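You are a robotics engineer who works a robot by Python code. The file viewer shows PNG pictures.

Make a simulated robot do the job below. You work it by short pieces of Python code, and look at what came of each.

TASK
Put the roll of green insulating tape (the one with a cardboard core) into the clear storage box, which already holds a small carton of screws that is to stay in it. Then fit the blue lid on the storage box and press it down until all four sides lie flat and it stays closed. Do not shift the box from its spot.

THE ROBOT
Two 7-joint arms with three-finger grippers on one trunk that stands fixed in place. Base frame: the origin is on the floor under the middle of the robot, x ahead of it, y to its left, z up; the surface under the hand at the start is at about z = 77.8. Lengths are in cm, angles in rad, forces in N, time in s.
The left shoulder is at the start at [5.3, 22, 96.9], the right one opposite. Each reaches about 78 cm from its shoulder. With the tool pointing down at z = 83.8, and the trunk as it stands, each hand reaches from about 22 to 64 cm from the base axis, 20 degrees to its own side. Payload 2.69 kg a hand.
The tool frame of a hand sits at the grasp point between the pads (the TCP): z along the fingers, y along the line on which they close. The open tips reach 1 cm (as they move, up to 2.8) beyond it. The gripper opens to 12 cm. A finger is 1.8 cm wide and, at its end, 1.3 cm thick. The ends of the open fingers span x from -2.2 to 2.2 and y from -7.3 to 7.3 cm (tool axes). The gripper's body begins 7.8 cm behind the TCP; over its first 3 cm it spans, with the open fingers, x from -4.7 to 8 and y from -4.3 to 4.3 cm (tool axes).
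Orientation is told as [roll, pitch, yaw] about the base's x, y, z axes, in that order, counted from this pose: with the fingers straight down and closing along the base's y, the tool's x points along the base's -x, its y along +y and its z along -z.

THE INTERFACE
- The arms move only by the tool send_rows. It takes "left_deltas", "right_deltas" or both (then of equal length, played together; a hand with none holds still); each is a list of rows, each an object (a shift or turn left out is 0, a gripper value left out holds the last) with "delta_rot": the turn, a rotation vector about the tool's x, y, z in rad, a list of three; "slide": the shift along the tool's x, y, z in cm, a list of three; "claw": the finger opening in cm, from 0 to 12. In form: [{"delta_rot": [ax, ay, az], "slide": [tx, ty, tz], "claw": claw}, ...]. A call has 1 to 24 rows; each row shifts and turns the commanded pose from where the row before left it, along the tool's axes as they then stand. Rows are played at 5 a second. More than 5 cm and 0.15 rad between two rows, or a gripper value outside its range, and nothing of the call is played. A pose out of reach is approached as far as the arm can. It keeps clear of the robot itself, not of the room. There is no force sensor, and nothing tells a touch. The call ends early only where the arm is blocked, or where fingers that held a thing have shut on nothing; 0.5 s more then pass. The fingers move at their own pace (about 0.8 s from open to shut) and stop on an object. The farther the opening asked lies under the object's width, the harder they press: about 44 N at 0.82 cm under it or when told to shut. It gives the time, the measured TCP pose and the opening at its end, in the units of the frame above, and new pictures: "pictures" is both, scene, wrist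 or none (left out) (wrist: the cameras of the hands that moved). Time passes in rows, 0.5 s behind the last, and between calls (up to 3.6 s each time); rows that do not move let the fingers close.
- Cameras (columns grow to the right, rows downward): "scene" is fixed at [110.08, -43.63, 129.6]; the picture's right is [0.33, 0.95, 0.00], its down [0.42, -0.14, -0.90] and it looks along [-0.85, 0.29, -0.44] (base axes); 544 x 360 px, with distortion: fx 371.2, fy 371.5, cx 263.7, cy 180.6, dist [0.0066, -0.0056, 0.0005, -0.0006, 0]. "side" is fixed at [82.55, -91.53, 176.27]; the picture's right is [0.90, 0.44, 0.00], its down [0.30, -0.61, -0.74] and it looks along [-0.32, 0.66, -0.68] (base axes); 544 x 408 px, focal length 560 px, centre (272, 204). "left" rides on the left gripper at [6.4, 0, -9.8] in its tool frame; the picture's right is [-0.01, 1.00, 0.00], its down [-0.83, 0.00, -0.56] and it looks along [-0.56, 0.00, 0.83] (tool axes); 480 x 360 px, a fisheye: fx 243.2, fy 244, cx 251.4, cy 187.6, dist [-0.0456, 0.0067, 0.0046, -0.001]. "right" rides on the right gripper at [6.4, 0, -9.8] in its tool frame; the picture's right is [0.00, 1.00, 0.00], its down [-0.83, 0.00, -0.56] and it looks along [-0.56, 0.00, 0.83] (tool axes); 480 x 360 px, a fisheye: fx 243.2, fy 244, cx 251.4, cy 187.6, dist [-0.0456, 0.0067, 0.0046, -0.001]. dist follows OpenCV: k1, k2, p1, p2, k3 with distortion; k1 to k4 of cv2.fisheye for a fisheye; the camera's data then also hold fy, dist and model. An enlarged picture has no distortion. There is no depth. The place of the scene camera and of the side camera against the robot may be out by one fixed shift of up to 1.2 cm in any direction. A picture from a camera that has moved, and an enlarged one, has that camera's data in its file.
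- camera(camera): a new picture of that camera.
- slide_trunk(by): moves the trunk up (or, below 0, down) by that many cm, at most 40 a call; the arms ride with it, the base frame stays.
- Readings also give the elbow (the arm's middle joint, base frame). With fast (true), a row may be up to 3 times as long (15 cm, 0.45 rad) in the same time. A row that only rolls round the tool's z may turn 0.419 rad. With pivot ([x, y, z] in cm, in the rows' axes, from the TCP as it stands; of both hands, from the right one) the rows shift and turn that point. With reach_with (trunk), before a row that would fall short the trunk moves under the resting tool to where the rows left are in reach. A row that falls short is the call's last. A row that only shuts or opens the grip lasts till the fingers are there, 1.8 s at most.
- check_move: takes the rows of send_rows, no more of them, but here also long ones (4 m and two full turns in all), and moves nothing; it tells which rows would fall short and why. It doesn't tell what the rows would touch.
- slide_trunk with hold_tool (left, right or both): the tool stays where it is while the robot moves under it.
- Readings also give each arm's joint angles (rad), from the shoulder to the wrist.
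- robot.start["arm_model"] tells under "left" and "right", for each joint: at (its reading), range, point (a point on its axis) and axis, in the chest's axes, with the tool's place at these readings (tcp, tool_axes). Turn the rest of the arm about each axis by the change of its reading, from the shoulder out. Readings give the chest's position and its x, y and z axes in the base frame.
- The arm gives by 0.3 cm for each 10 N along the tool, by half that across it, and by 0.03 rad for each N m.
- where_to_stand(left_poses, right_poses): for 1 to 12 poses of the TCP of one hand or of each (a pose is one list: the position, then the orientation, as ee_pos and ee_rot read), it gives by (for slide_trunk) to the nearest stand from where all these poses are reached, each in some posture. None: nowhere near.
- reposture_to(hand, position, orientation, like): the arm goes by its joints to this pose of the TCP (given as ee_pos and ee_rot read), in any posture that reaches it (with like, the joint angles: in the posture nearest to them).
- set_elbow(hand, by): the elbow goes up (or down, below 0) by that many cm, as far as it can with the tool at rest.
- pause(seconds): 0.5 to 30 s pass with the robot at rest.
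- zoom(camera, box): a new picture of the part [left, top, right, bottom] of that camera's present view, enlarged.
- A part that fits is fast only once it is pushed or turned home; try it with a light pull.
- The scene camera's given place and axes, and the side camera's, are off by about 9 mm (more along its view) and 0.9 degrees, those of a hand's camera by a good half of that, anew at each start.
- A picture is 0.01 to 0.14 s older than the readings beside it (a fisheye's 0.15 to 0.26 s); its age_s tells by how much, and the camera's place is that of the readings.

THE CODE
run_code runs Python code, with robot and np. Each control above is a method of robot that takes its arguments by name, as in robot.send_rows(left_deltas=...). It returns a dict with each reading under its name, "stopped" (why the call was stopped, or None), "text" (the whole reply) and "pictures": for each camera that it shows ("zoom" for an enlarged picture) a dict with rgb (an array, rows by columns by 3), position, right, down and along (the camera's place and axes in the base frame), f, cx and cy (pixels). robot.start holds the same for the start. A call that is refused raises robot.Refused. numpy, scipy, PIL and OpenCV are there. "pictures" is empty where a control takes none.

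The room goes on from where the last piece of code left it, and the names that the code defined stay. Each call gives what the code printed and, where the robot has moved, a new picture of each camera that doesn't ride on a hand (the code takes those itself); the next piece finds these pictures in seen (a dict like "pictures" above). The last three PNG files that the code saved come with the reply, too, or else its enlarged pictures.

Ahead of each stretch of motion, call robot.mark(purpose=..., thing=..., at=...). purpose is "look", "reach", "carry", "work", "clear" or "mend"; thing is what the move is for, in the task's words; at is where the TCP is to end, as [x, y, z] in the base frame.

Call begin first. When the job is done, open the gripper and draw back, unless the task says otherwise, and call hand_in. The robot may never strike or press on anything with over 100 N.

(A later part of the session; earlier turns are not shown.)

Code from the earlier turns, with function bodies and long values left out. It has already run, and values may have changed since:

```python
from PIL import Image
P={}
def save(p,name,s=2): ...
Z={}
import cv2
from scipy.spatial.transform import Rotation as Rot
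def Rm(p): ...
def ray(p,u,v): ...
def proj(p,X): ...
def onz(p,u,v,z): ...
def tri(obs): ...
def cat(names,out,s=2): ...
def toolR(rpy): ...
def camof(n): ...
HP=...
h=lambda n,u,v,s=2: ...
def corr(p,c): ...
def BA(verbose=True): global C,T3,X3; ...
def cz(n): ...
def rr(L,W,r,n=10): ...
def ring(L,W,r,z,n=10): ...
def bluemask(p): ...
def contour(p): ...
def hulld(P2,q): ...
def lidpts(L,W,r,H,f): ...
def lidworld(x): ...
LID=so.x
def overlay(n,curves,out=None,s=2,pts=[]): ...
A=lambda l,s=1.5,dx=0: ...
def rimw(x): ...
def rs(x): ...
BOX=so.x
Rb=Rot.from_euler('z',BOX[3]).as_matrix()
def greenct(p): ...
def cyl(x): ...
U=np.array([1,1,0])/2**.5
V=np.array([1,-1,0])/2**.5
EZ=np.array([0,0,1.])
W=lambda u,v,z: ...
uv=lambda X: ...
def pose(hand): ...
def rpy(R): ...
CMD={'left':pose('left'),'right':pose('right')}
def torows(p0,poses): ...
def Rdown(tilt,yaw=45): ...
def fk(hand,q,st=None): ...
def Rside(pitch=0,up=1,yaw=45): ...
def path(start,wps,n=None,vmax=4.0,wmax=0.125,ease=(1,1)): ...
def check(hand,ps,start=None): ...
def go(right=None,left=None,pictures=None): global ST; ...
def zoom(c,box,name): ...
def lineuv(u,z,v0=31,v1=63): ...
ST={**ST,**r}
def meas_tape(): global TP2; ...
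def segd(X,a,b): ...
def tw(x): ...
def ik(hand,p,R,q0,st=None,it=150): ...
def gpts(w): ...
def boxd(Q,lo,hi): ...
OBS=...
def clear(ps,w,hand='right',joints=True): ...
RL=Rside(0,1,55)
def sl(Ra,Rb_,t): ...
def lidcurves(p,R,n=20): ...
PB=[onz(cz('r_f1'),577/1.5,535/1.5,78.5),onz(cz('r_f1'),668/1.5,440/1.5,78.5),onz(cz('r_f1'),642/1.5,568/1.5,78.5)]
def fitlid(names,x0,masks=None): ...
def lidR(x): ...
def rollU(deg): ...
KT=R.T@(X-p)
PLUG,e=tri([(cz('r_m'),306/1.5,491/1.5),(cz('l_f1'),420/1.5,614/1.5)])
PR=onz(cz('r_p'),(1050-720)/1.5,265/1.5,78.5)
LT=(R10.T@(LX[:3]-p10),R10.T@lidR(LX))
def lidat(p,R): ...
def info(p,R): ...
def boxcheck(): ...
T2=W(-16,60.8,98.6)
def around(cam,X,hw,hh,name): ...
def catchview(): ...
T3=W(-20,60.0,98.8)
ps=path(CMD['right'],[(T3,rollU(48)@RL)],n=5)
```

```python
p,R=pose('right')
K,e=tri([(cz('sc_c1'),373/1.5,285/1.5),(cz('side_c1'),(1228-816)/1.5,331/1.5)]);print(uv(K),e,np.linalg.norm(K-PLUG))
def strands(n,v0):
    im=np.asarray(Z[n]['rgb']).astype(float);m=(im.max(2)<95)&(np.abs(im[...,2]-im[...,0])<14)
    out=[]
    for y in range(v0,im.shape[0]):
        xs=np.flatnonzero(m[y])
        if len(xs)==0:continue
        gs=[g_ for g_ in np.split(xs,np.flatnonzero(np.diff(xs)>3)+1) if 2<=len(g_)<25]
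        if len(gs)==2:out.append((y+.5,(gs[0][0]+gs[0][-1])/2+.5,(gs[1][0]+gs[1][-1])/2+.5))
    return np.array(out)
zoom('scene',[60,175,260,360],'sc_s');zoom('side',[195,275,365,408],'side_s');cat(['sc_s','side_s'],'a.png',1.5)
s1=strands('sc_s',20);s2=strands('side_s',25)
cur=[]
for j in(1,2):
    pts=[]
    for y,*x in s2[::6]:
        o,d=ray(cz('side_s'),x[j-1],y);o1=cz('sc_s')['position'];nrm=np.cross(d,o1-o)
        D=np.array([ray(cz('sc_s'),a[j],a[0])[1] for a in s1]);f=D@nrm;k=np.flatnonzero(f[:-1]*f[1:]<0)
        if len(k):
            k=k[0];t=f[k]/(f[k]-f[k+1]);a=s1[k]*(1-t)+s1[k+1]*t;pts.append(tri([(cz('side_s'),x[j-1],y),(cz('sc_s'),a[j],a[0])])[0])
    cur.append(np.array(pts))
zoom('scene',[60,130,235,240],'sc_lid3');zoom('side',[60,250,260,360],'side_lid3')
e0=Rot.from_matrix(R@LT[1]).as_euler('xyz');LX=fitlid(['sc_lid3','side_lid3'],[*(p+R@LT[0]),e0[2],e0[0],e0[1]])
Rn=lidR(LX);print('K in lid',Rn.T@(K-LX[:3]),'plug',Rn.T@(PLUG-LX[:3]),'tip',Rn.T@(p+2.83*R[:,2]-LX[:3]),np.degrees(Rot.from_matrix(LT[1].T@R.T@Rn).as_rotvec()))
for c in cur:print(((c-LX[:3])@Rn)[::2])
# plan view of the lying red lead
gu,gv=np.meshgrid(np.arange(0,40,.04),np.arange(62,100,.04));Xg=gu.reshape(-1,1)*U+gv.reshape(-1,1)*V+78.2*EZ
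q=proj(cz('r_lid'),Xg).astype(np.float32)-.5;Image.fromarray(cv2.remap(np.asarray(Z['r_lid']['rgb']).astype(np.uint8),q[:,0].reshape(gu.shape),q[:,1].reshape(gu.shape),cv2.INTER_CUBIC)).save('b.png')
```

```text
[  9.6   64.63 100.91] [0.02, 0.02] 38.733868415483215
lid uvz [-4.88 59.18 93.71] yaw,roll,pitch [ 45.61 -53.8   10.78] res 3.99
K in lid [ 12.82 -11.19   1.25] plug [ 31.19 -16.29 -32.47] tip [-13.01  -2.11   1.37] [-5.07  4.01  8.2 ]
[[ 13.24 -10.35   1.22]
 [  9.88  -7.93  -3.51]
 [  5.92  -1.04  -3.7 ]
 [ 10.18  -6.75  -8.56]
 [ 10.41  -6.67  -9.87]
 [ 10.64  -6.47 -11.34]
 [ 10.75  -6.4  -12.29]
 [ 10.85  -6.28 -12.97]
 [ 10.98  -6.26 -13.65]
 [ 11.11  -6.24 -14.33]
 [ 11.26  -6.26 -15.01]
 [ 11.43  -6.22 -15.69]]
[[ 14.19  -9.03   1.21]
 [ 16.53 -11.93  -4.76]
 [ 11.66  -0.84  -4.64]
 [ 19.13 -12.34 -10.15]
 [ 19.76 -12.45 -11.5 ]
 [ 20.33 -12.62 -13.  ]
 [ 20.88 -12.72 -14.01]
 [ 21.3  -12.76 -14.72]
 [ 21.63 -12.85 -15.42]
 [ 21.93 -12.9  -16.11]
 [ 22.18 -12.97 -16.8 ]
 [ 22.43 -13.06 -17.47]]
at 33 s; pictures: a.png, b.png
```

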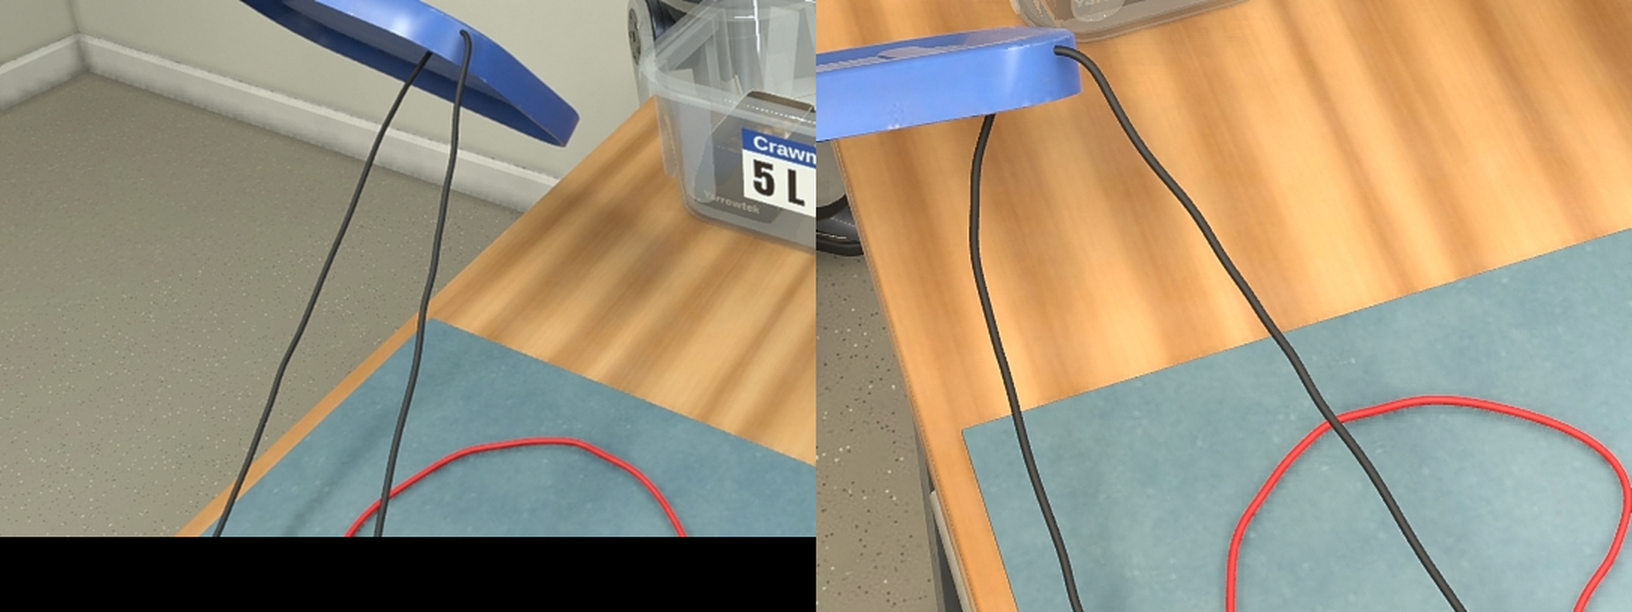

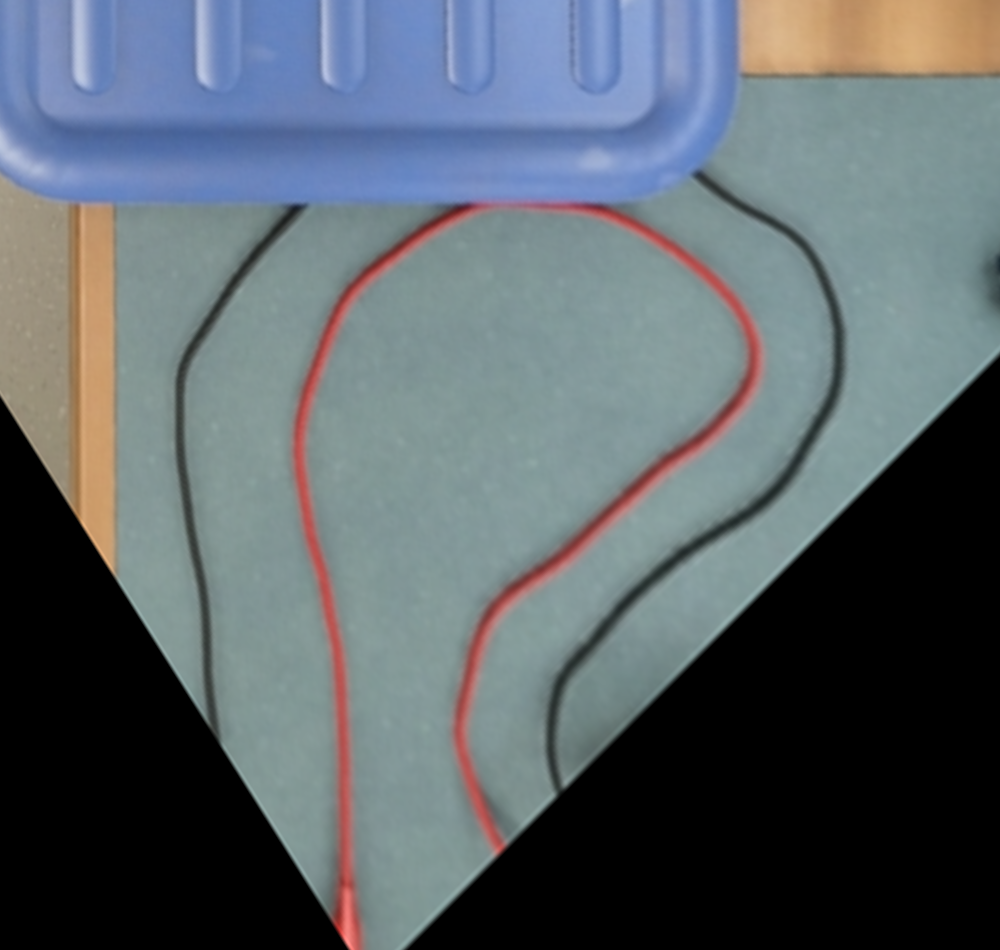

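```python
def bluemask(p):
    im=np.asarray(p['rgb']).astype(float)
    m=((im[...,2]-im[...,1]>np.minimum(22,.2*im[...,2]))&(im[...,2]-im[...,0]>np.minimum(35,.25*im[...,2]))&(im[...,2]>35)).astype(np.uint8)
    m=cv2.morphologyEx(m,cv2.MORPH_OPEN,np.ones((3,3)));m=cv2.morphologyEx(m,cv2.MORPH_CLOSE,np.ones((9,9)))
    n,l,st,_=cv2.connectedComponentsWithStats(m);k=1+np.argmax(st[1:,4]);return (l==k).astype(np.uint8)
R_guess=R@LT[1]@Rot.from_euler('y',4.5,degrees=True).as_matrix();e0=Rot.from_matrix(R_guess).as_euler('xyz')
LX=fitlid(['sc_lid3','side_lid3'],[*(p+R@LT[0]-1.1*R_guess[:,2]),e0[2],e0[0],e0[1]])
Rn=lidR(LX);print('K in lid',Rn.T@(K-LX[:3]),'tip',Rn.T@(p+2.83*R[:,2]-LX[:3]),np.degrees(Rot.from_matrix(LT[1].T@R.T@Rn).as_rotvec()))
for c in cur:print(((c-LX[:3])@Rn)[[0,1,2,3,5,6,8,12,20]])
for n in['sc_lid3','side_lid3']:overlay(n,lidcurves(LX[:3],Rn))
```

```text
lid uvz [-4.3  59.58 94.72] yaw,roll,pitch [ 41.37 -48.49   4.8 ] res 0.35
K in lid [13.63 -8.26  1.77] tip [-13.14  -2.55   1.34] [0.58 3.62 0.72]
[[ 13.93  -7.38   1.64]
 [ 10.49  -6.17  -2.05]
 [ 10.28  -5.91  -3.25]
 [  5.58   0.24  -3.46]
 [ 10.19  -5.37  -6.62]
 [ 10.42  -5.23  -8.4 ]
 [ 10.64  -5.25  -9.72]
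 [ 10.94  -5.19 -12.16]
 [ 11.43  -5.27 -14.89]]
[[ 14.71  -5.97   1.48]
 [ 16.54  -8.98  -2.86]
 [ 17.39  -9.14  -4.2 ]
 [ 11.2    0.73  -4.44]
 [ 19.11  -9.56  -7.73]
 [ 20.01  -9.77  -9.56]
 [ 20.65  -9.94 -10.9 ]
 [ 21.79 -10.32 -13.38]
 [ 23.11 -10.69 -16.15]]
at 33 s; pictures: sc_lid3_o.png, side_lid3_o.png
```

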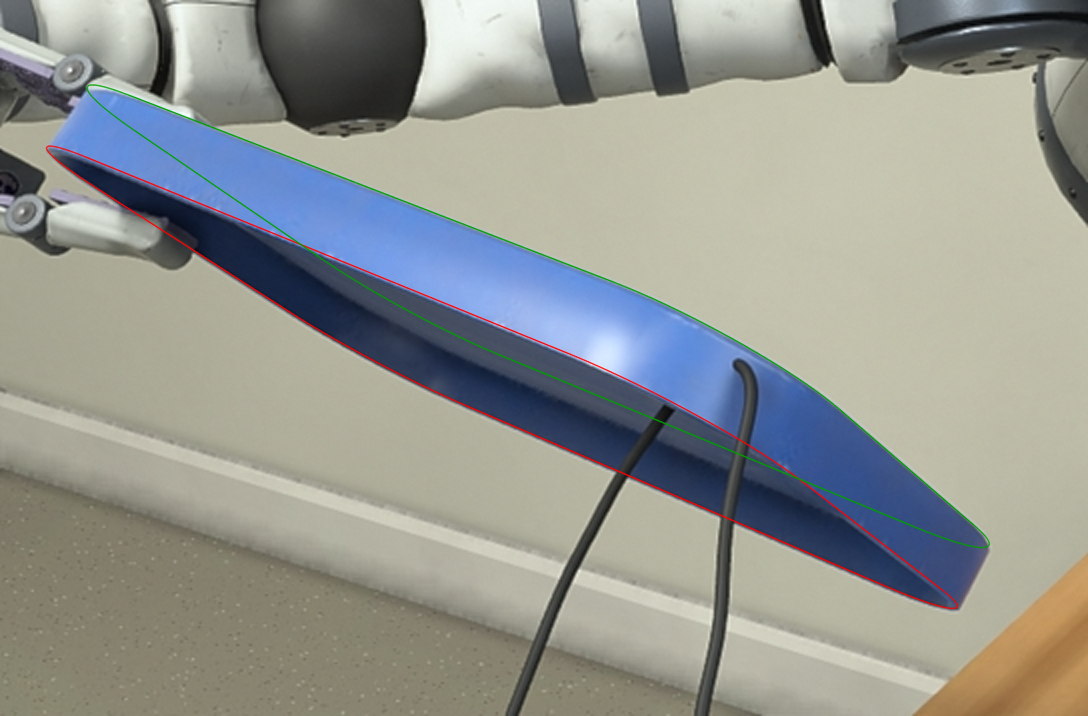

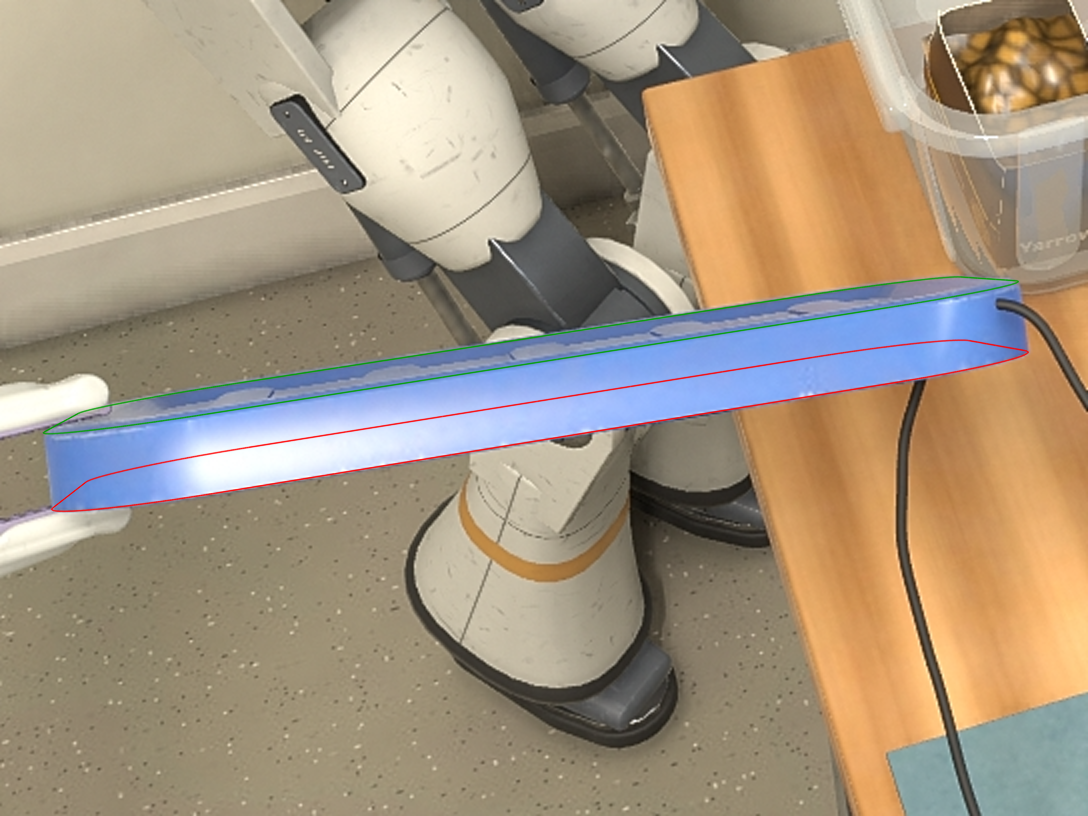

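```python
LT=(R.T@(LX[:3]-p),R.T@Rn);KL=Rn.T@(K-LX[:3]);KT=R.T@(K-p)
for n,hp,pts in[('side_rg','R0',[(226,126),(157,120),(205,188),(255,62)]),('side_lg','L0',[(275,133)])]:
  for u,v in pts:
    o,d=ray(cz(n),u/2,v/2);pp,RR=HP[hp];o=RR.T@(o-pp);d=RR.T@d;print('cam',o+d*(0-o[1])/d[1],o+d*(-1.3-o[1])/d[1])
def lidpose(Kw,yaw,roll,pitch=0):
    R_=Rot.from_euler('xyz',[-roll,pitch,yaw],degrees=True).as_matrix();return Kw-R_@KL,R_
def toolfrom(lp,T):
    R_=lp[1]@T[1].T;return lp[0]-R_@T[0],R_
def leftgrip(skew,ye=-2.6,inb=1.2):
    s=np.radians(skew);z=np.array([-np.sin(s),-np.cos(s),0]);y=np.array([0,0,-1.]);Rt=np.stack([np.cross(y,z),y,z],1)
    tip=np.array([14.91,ye,1.15])+z*inb/np.sin(s);pt=tip-2.83*z
    return (-Rt.T@pt,Rt.T)
def lidsd(Xl):
    a=np.abs(Xl[:,:2])-[LID[6]/2-LID[8],LID[7]/2-LID[8]];d=np.linalg.norm(np.maximum(a,0),axis=1)+np.minimum(a.max(1),0)-LID[8];h_=np.abs(Xl[:,2]-1.15)-1.15
    return np.hypot(np.maximum(d,0),np.maximum(h_,0))+np.minimum(np.maximum(d,h_),0)
al=np.array([-.56,0,.83]);dn=np.array([-.83,0,-.56])
CUBE=np.array([np.array([6.4,0,-9.8])-a*al+b*dn+[0,c,0] for a in(0,2.9) for b in(-1.4,1.4) for c in(-1.4,0,1.4)])
for Kw,yaw,roll,sk in[((17,64.6,102.3),45,6,38),((17,64.6,102.3),49,6,40),((16,64.3,101.5),49,5,42),((14,65,101.5),47,5,42)]:
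    lp=lidpose(W(*Kw),yaw,roll);TL=leftgrip(sk);pr=toolfrom(lp,LT);pl=toolfrom(lp,TL)
    print(Kw,yaw,sk,'meter',np.linalg.norm(W(*Kw)-PLUG).round(1),'probe',np.linalg.norm(W(*Kw)-PR).round(1),'cam clr',lidsd((CUBE-TL[0])@TL[1]).min().round(1))
    q,e=ik('right',*pr,np.array(ST['right_joint angles']));print('  R',uv(pr[0]),q,e.round(2))
    q=np.array(ST['left_joint angles'])
    for p_ in path(CMD['left'],[pl],n=8):q,e=ik('left',p_[0],p_[1],q)
    J=fk('left',q)[2];print('  L',uv(pl[0]),q,e.round(2),'elbow',uv(J[3]),'wrist',uv(J[5]))
```

```text
cam [  7.41   0.   -11.09] [  6.21  -1.3  -12.4 ]
cam [  9.6    0.   -10.54] [  8.34  -1.3  -11.85]
cam [ 8.5   0.   -8.79] [  7.27  -1.3  -10.14]
cam [  6.1   -0.   -13.45] [  4.93  -1.3  -14.7 ]
cam [  7.24   0.   -11.43] [  6.45  -1.3  -12.2 ]
(17, 64.6, 102.3) 45 38 meter 37.2 probe 40.5 cam clr 2.1
  R [-12.55  59.42 101.04] [ 2.46  1.85  1.41  1.22 -0.11 -1.56  0.08] 0.0
  L [ 18.83  58.34 101.02] [ 1.88 -0.26  2.12  0.7  -0.76 -0.62  0.24] 0.0 elbow [31.62 14.51 94.28] wrist [32.39 41.07 99.21]
(17, 64.6, 102.3) 49 40 meter 37.2 probe 40.5 cam clr 2.5
  R [-12.84  61.5  101.04] [ 2.45  1.69  1.35  0.96 -0.04 -1.74  0.02] 0.0
  L [ 18.46  58.18 101.02] [ 1.86 -0.23  2.09  0.81 -0.83 -0.52  0.33] 0.01 elbow [32.45 14.02 93.62] wrist [31.41 40.43 99.26]
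(16, 64.3, 101.5) 49 42 meter 37.2 probe 40.1 cam clr 2.9
  R [-13.84  61.17 100.33] [ 2.44  1.71  1.33  0.95 -0.03 -1.76  0.02] 0.0
  L [ 17.53  57.82 100.33] [ 1.86 -0.23  2.07  0.81 -0.81 -0.55  0.33] 0.01 elbow [32.36 14.05 93.52] wrist [31.1  40.51 98.9 ]
(14, 65, 101.5) 47 42 meter 37.2 probe 39.3 cam clr 2.9
  R [-15.72  60.83 100.33] [ 2.45  1.75  1.37  0.95 -0.06 -1.77  0.05] 0.0
  L [ 15.75  58.58 100.33] [ 1.88 -0.32  2.1   0.68 -0.77 -0.61  0.25] 0.0 elbow [30.2  15.13 94.29] wrist [29.92 41.76 98.9 ]
at 33 s; pictures: none, as the robot has not moved
```

```python
lp=lidpose(W(16,64.5,101.7),48,5);TL=leftgrip(42);pr=toolfrom(lp,LT);pl=toolfrom(lp,TL)
N=17
Kc=CMD['right'][0]+CMD['right'][1]@KT
kp=path((Kc,CMD['right'][1]),[(W(11.5,65.5,101.3),sl(CMD['right'][1],pr[1],.6)),(W(16,64.5,101.7),pr[1])],n=12)
psR=[[a-b@KT,b,None] for a,b,_ in kp];psR+=[psR[-1]]*(N-len(psR))
PREL=pl[0]-4*pl[1][:,2]+2.5*lp[1][:,0]+0.5*EZ
psL=path(CMD['left'],[(W(26,41,103.5),sl(CMD['left'][1],pl[1],.6)),(PREL,pl[1])],n=N)
for p_ in psL[3:]:p_[2]=4.8
def uvA(X):return np.c_[X@U,X@V,X[:,2]]
for a,b in zip(psR,psL):
    lc,lR=a[0]+a[1]@LT[0],a[1]@LT[1];Xg=np.vstack([gpts(4.8),CUBE])@b[1].T+b[0]
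    print(uv(a[0]),'meter',np.linalg.norm(a[0]+a[1]@KT-PLUG).round(1),'lid-box',boxd(uvA(lidat(a[0],a[1])),*OBS['box']).round(1),'| L',uv(b[0]),'lid',lidsd((Xg-lc)@lR).min().round(1),{k:round(float(boxd(uvA(Xg),*OBS[k])),1) for k in('box','cab')})
check('right',psR);check('left',psL)
print(robot.check_move(left_deltas=torows(CMD['left'],psL),right_deltas=torows(CMD['right'],psR))['text'])
```

```text
[-19.98  60.04  98.85] meter 38.4 lid-box 3.4 | L [ 25.11  23.88 109.88] lid 34.5 {'box': 16.4, 'cab': 14.6}
[-19.9   60.17  99.01] meter 38.4 lid-box 2.9 | L [ 25.42  25.12 109.27] lid 32.6 {'box': 15.9, 'cab': 13.7}
[-19.69  60.38  99.23] meter 38.3 lid-box 2.1 | L [ 25.79  26.99 108.4 ] lid 29.8 {'box': 14.4, 'cab': 12.6}
[-19.4   60.61  99.44] meter 38.1 lid-box 1.5 | L [ 26.06  28.91 107.57] lid 27.1 {'box': 12.8, 'cab': 11.6}
[-19.04  60.86  99.64] meter 37.9 lid-box 1.8 | L [ 26.24  30.89 106.78] lid 24.4 {'box': 11.6, 'cab': 10.6}
[-18.62  61.1   99.82] meter 37.7 lid-box 1.3 | L [ 26.33  32.9  106.02] lid 21.8 {'box': 10.5, 'cab': 10.0}
[-18.14  61.34 100.  ] meter 37.5 lid-box 2.2 | L [ 26.34  34.96 105.31] lid 19.2 {'box': 9.6, 'cab': 8.8}
[-17.37  61.42 100.16] meter 37.3 lid-box 3.4 | L [ 26.28  37.04 104.64] lid 16.5 {'box': 8.8, 'cab': 8.0}
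[-16.23  61.29 100.3 ] meter 37.2 lid-box 4.8 | L [ 26.15  39.15 104.01] lid 13.5 {'box': 8.2, 'cab': 6.6}
[-14.91  61.06 100.43] meter 37.2 lid-box 6.1 | L [ 25.97  41.27 103.43] lid 10.5 {'box': 7.6, 'cab': 5.3}
[-14.07  60.91 100.5 ] meter 37.2 lid-box 7.0 | L [ 25.68  43.46 102.88] lid 8.3 {'box': 7.1, 'cab': 4.1}
[-13.78  60.85 100.53] meter 37.2 lid-box 7.3 | L [ 25.24  45.74 102.37] lid 6.8 {'box': 6.7, 'cab': 2.4}
[-13.78  60.85 100.53] meter 37.2 lid-box 7.3 | L [ 24.68  48.1  101.89] lid 5.6 {'box': 6.4, 'cab': 0.0}
[-13.78  60.85 100.53] meter 37.2 lid-box 7.3 | L [ 24.01  50.53 101.44] lid 4.3 {'box': 6.0, 'cab': 0.0}
[-13.78  60.85 100.53] meter 37.2 lid-box 7.3 | L [ 23.29  52.9  101.05] lid 3.3 {'box': 5.4, 'cab': 0.2}
[-13.78  60.85 100.53] meter 37.2 lid-box 7.3 | L [ 22.82  54.34 100.84] lid 2.7 {'box': 4.3, 'cab': 0.7}
[-13.78  60.85 100.53] meter 37.2 lid-box 7.3 | L [ 22.66  54.82 100.77] lid 2.5 {'box': 3.7, 'cab': 0.9}
17 rows; max step 1.34 0.079
every row is in reach
17 rows; max step 2.55 0.112
every row is in reach
every row is in reach
at 33 s; pictures: scene, side
```

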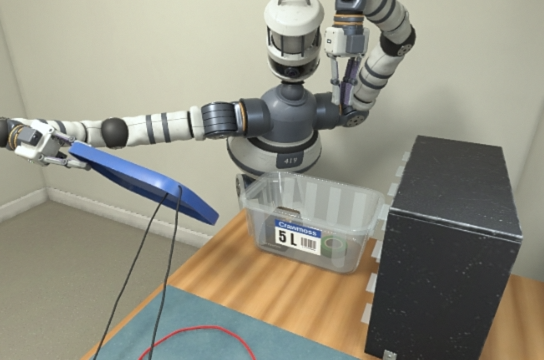

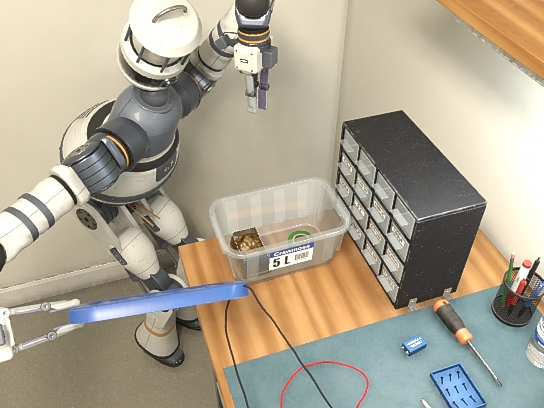

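```python
KW=W(15,64.9,101.7)
lp=lidpose(KW,48,5);TL=leftgrip(40);pr=toolfrom(lp,LT);pl=toolfrom(lp,TL)
kp=path((Kc,CMD['right'][1]),[(W(11,65.8,101.4),sl(CMD['right'][1],pr[1],.6)),(KW,pr[1])],n=12)
psR=[[a-b@KT,b,None] for a,b,_ in kp];psR+=[psR[-1]]*(N-len(psR))
RPL=Rot.from_euler('z',9,degrees=True).as_matrix()@pl[1]
PREL=pl[0]-3*pl[1][:,2]+3*lp[1][:,0]+0.3*EZ
psL=path(CMD['left'],[(W(23,41,104),sl(CMD['left'][1],RPL,.6)),(PREL,RPL)],n=N)
for p_ in psL[3:]:p_[2]=4.8
mins=[]
for a,b in zip(psR,psL):
    lc,lR=a[0]+a[1]@LT[0],a[1]@LT[1];Xg=np.vstack([gpts(4.8),CUBE])@b[1].T+b[0]
    mins.append([39-np.linalg.norm(a[0]+a[1]@KT-PLUG),boxd(uvA(lidat(a[0],a[1])),*OBS['box']),lidsd((Xg-lc)@lR).min(),boxd(uvA(Xg),*OBS['box']),boxd(uvA(Xg),*OBS['cab'])])
mins=np.min(mins,0);print(mins)
t=robot.check_move(left_deltas=torows(CMD['left'],psL+[pl]),right_deltas=torows(CMD['right'],psR+[psR[-1]]))['text'];print(t)
if (mins>[.3,1,1.4,3,4]).all() and t.startswith('every'):
    robot.mark(purpose='mend',thing='blue lid',at=[float(a) for a in PREL])
    r=go(psR,psL)
```

```text
[0.56 1.63 2.46 3.51 4.56]
every row is in reach
right t 37.2 uvz [-14.81  61.11 100.73] err [-0.02 -0.15  0.2 ] [-0.09 -0.1  -0.27] grip 2.32 q [2.447, 1.731, 1.367, 0.955, -0.051, -1.761, 0.042] elbow [3.69, -51.12, 95.7]
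left t 37.2 uvz [ 21.46  55.91 100.84] err [ 0.09 -0.03  0.21] [-0.05 -0.07 -0.21] grip 4.78 q [1.869, -0.019, 1.932, 1.15, -1.098, -0.257, 0.759] elbow [34.12, 18.8, 93.27]
at 37 s; pictures: scene, side
```

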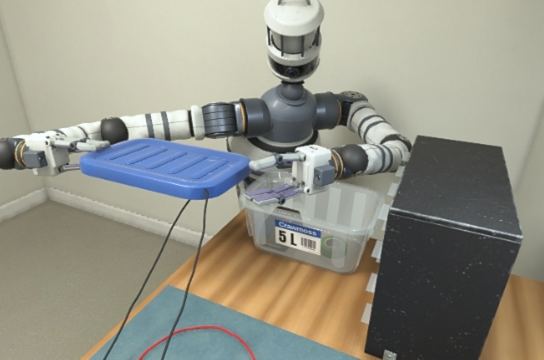

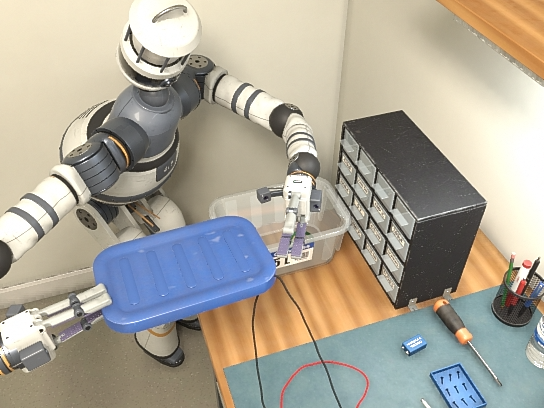

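```python
def measlid(guess):
    global LX
    pc,Rc_=guess
    for cam,n in(('scene','sc_lid3'),('side','side_lid3')):
        q=proj(cz(cam),lidpts(*LID[6:11])@Rc_.T+pc);H_,W_=P[cam]['rgb'].shape[:2]
        zoom(cam,[max(0,int(q[:,0].min()-14)),max(0,int(q[:,1].min()-14)),min(W_,int(q[:,0].max()+14)),min(H_,int(q[:,1].max()+14))],n)
    e0=Rot.from_matrix(Rc_).as_euler('xyz');LX=fitlid(['sc_lid3','side_lid3'],[*pc,e0[2],e0[0],e0[1]]);return LX[:3].copy(),lidR(LX)
p,R=pose('right');lm=measlid((p+R@LT[0],R@LT[1]));print('planned',uv(lp[0]),'catch now',uv(lm[0]+lm[1]@KL))
Z['l13']=robot.camera(camera='left')['pictures']['left'];overlay('l13',lidcurves(*lm),pts=PB+[PLUG])
for n in['sc_lid3','side_lid3']:overlay(n,lidcurves(*lm))
```

```text
lid uvz [ 1.02 57.27 99.22] yaw,roll,pitch [48.03 -5.42  0.8 ] res 0.35
planned [ 0.97 57.55 99.22] catch now [ 15.09  64.6  101.56]
at 37 s; pictures: l13_o.png, sc_lid3_o.png, side_lid3_o.png
```

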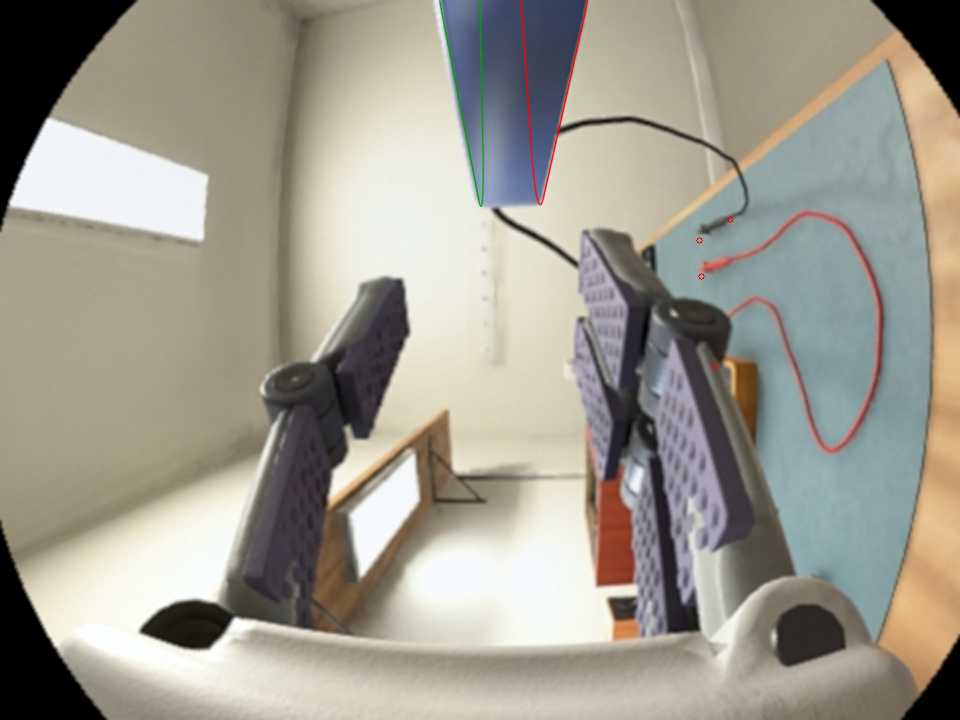

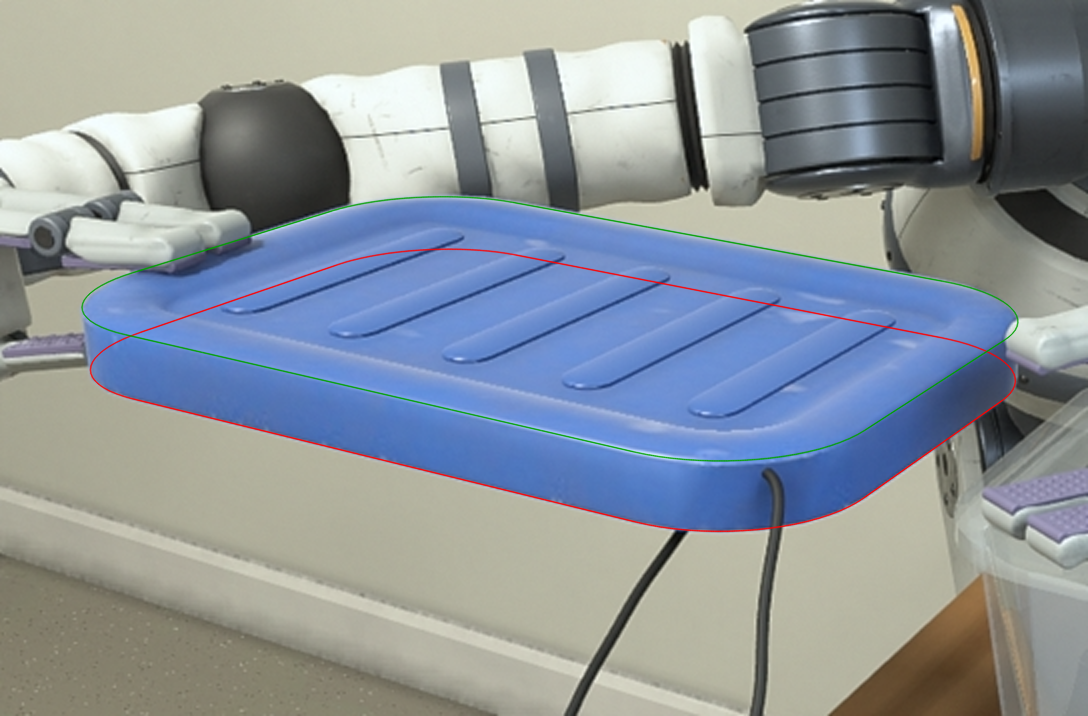

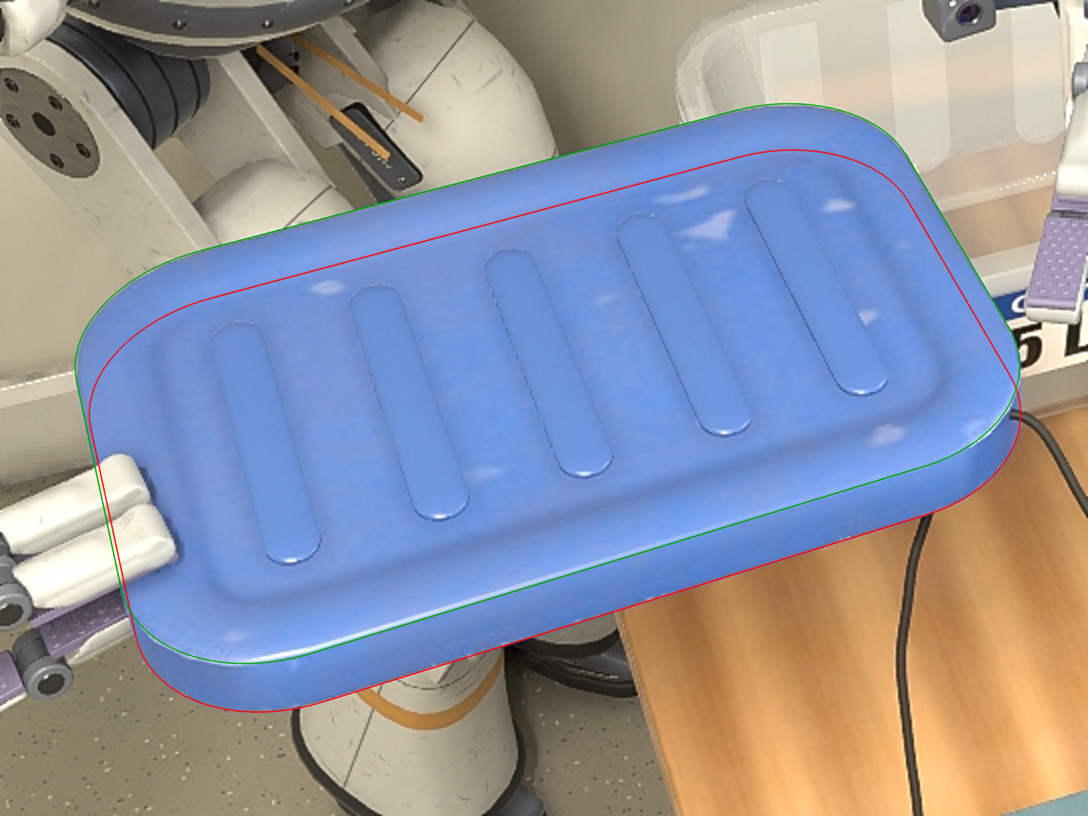

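```python
TL=leftgrip(40,-2.8,1.3);pl=toolfrom(lm,TL)
offL=pose('left')[0]-CMD['left'][0]
tg=(pl[0]-offL,pl[1]);print('cam clr',lidsd((CUBE-TL[0])@TL[1]).min())
psL=path(CMD['left'],[tg],n=6)+[[*tg,1.25]]
check('left',psL)
robot.mark(purpose='mend',thing='blue lid',at=[float(a) for a in pl[0]])
r=go(left=psL)
lm=measlid(lm)
def views():
    Z['l13']=robot.camera(camera='left')['pictures']['left'];overlay('l13',[],pts=PB+[PLUG],s=1.5)
    Z['r13']=robot.camera(camera='right')['pictures']['right'];overlay('r13',[],pts=PB+[PLUG],s=1.5)
    ims=[Image.open(n+'_o.png') for n in['l13','r13']];o=Image.new('RGB',(1440,540));o.paste(ims[0],(0,0));o.paste(ims[1],(720,0));o.save('b.png')
    K=lm[0]+lm[1]@KL;around('scene',K-2*EZ,60,40,'sc_c1');around('side',K,60,45,'side_c1');cat(['sc_c1','side_c1'],'a.png',1.5)
    around('left',PLUG,40,40,'l_m');around('left',PR,35,35,'l_p');cat(['l_m','l_p'],'c.png',1.5)
views()
```

```text
cam clr 2.1947474433548626
7 rows; max step 1.53 0.043
every row is in reach
left t 39.6 uvz [ 16.46  58.62 100.26] err [-0.    0.07  0.12] [-0.32  0.36 -0.  ] grip 2.37 q [1.808, -0.297, 2.182, 0.778, -0.96, -0.548, 0.356] elbow [32.09, 11.43, 92.46]
lid uvz [ 1.04 57.27 99.16] yaw,roll,pitch [48.07 -5.59  0.97] res 0.39
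at 40 s; pictures: scene, side, b.png, a.png, c.png
```

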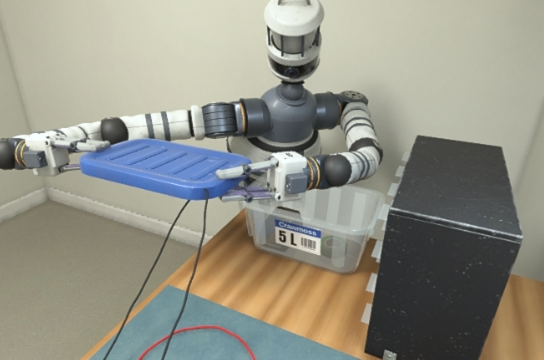

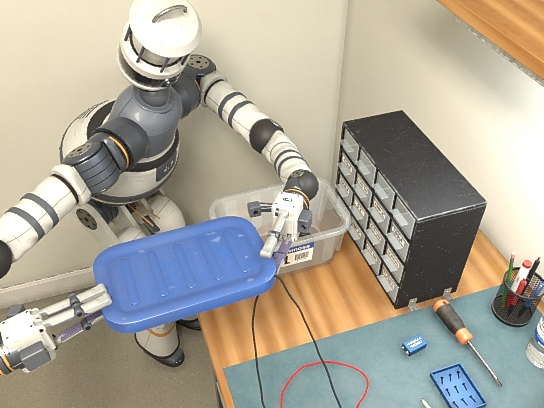

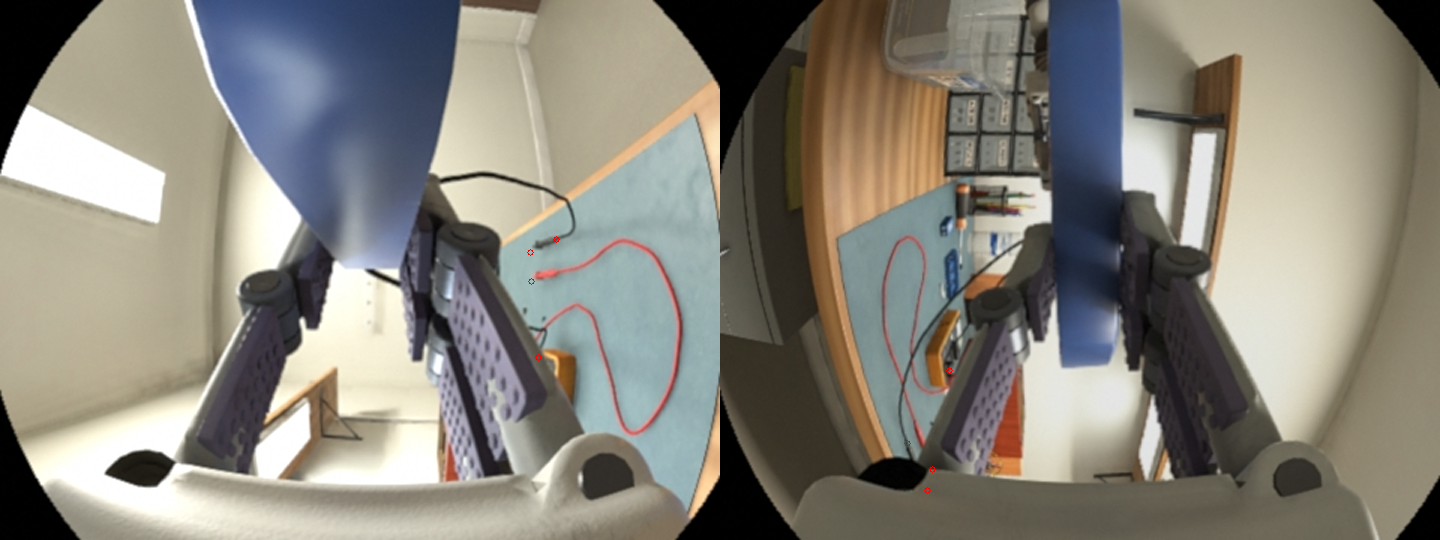

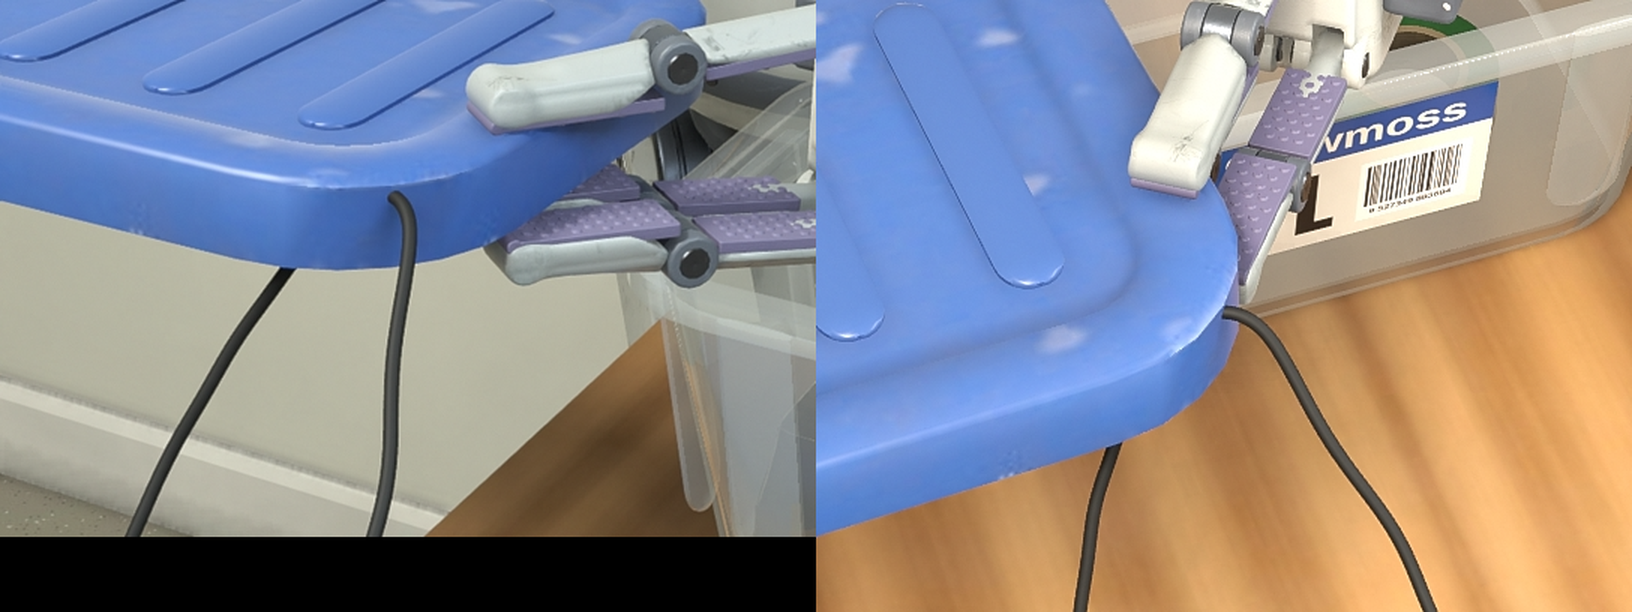

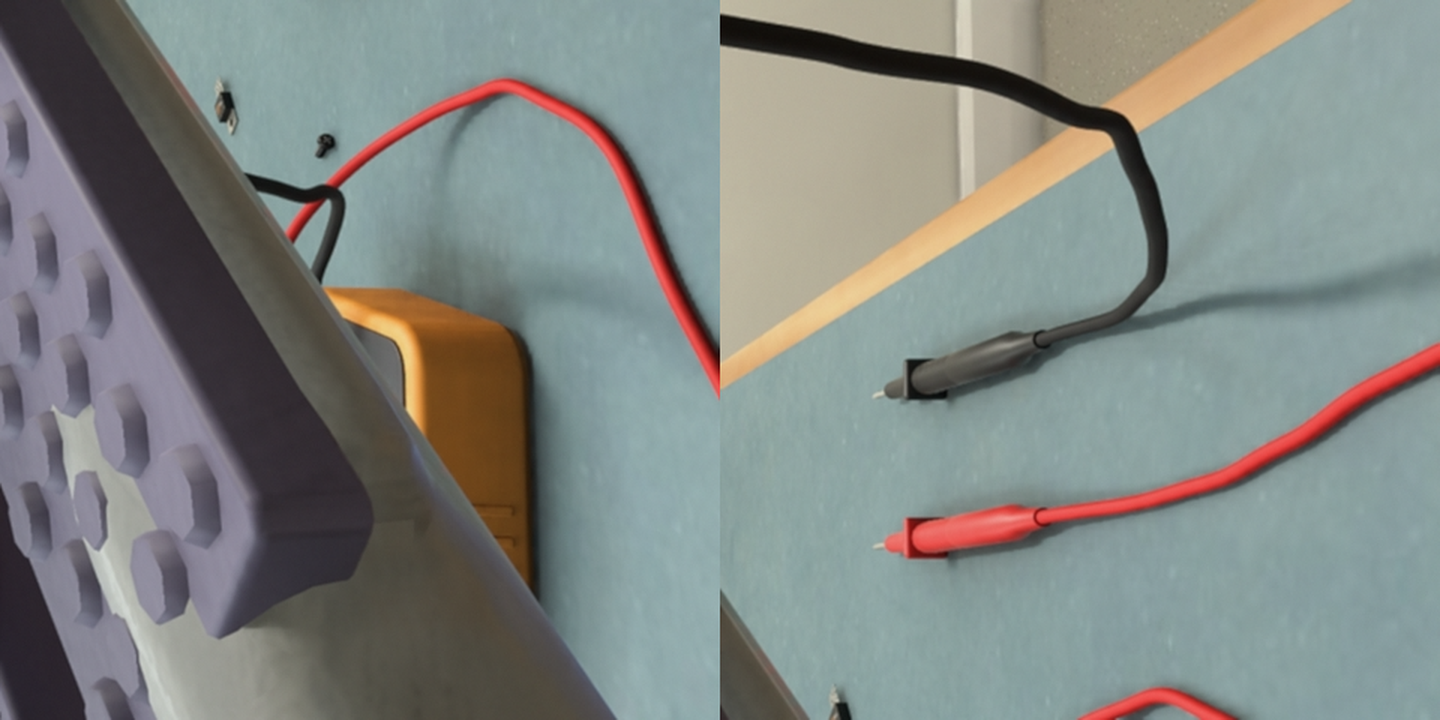

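```python
def rel(tool,lp):return (tool[1].T@(lp[0]-tool[0]),tool[1].T@lp[1])
def both(lp1,n):
    TR,TL_=rel(CMD['right'],lm),rel(CMD['left'],lm);lps=path(lm,[lp1],n=n)
    return [[*toolfrom(a,TR),None] for a in lps],[[*toolfrom(a,TL_),None] for a in lps]
KW=W(13.8,64.2,106.2);print(np.linalg.norm(KW-PLUG),np.linalg.norm(KW-PR))
lp=lidpose(KW,48.07,13,.97);psR,psL=both(lp,9)
q,e=ik('left',*psL[-1][:2],np.array(ST['left_joint angles']));J=fk('left',q)[2];print(q,e,uv(J[3]),uv(J[5]))
print(ik('right',*psR[-1][:2],np.array(ST['right_joint angles'])))
t=robot.check_move(left_deltas=torows(CMD['left'],psL),right_deltas=torows(CMD['right'],psR))['text'];print(t)
around('right',PLUG,40,40,'r_m0')
if t.startswith('every') and e<.05 and q[1]>-.38:
    robot.mark(purpose='mend',thing='blue lid',at=[float(a) for a in psL[-1][0]])
    r=go(psR,psL);lm=measlid(lp);views()
    around('right',PLUG,40,40,'r_m');cat(['r_m0','r_m','l_p'],'c.png',1.1)
```

```text
40.532974377747735 42.76909343723198
[ 1.82 -0.34  2.26  0.78 -0.95 -0.53  0.23] 0.0005150498259581347 [29.67 15.17 92.99] [ 28.36  41.2  100.15]
(array([ 2.51,  1.66,  1.51,  0.82, -0.16, -1.86,  0.07]), np.float64(0.0003514772917968764))
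every row is in reach
right t 42.1 uvz [-16.02  60.8  104.79] err [ 0.08 -0.31  0.17] [-0.   -0.18 -0.21] grip 2.32 q [2.513, 1.677, 1.508, 0.855, -0.164, -1.841, 0.073] elbow [4.8, -51.43, 96.84]
left t 42.1 uvz [ 15.18  58.37 104.2 ] err [ 0.03 -0.02  0.11] [-0.16  0.81 -0.24] grip 2.37 q [1.876, -0.298, 2.103, 0.785, -0.684, -0.475, 0.138] elbow [32.4, 10.98, 94.07]
lid uvz [ -0.25  57.27 102.85] yaw,roll,pitch [ 48.12 -12.68   1.05] res 0.45
at 42 s; pictures: scene, side, b.png, a.png, c.png
```

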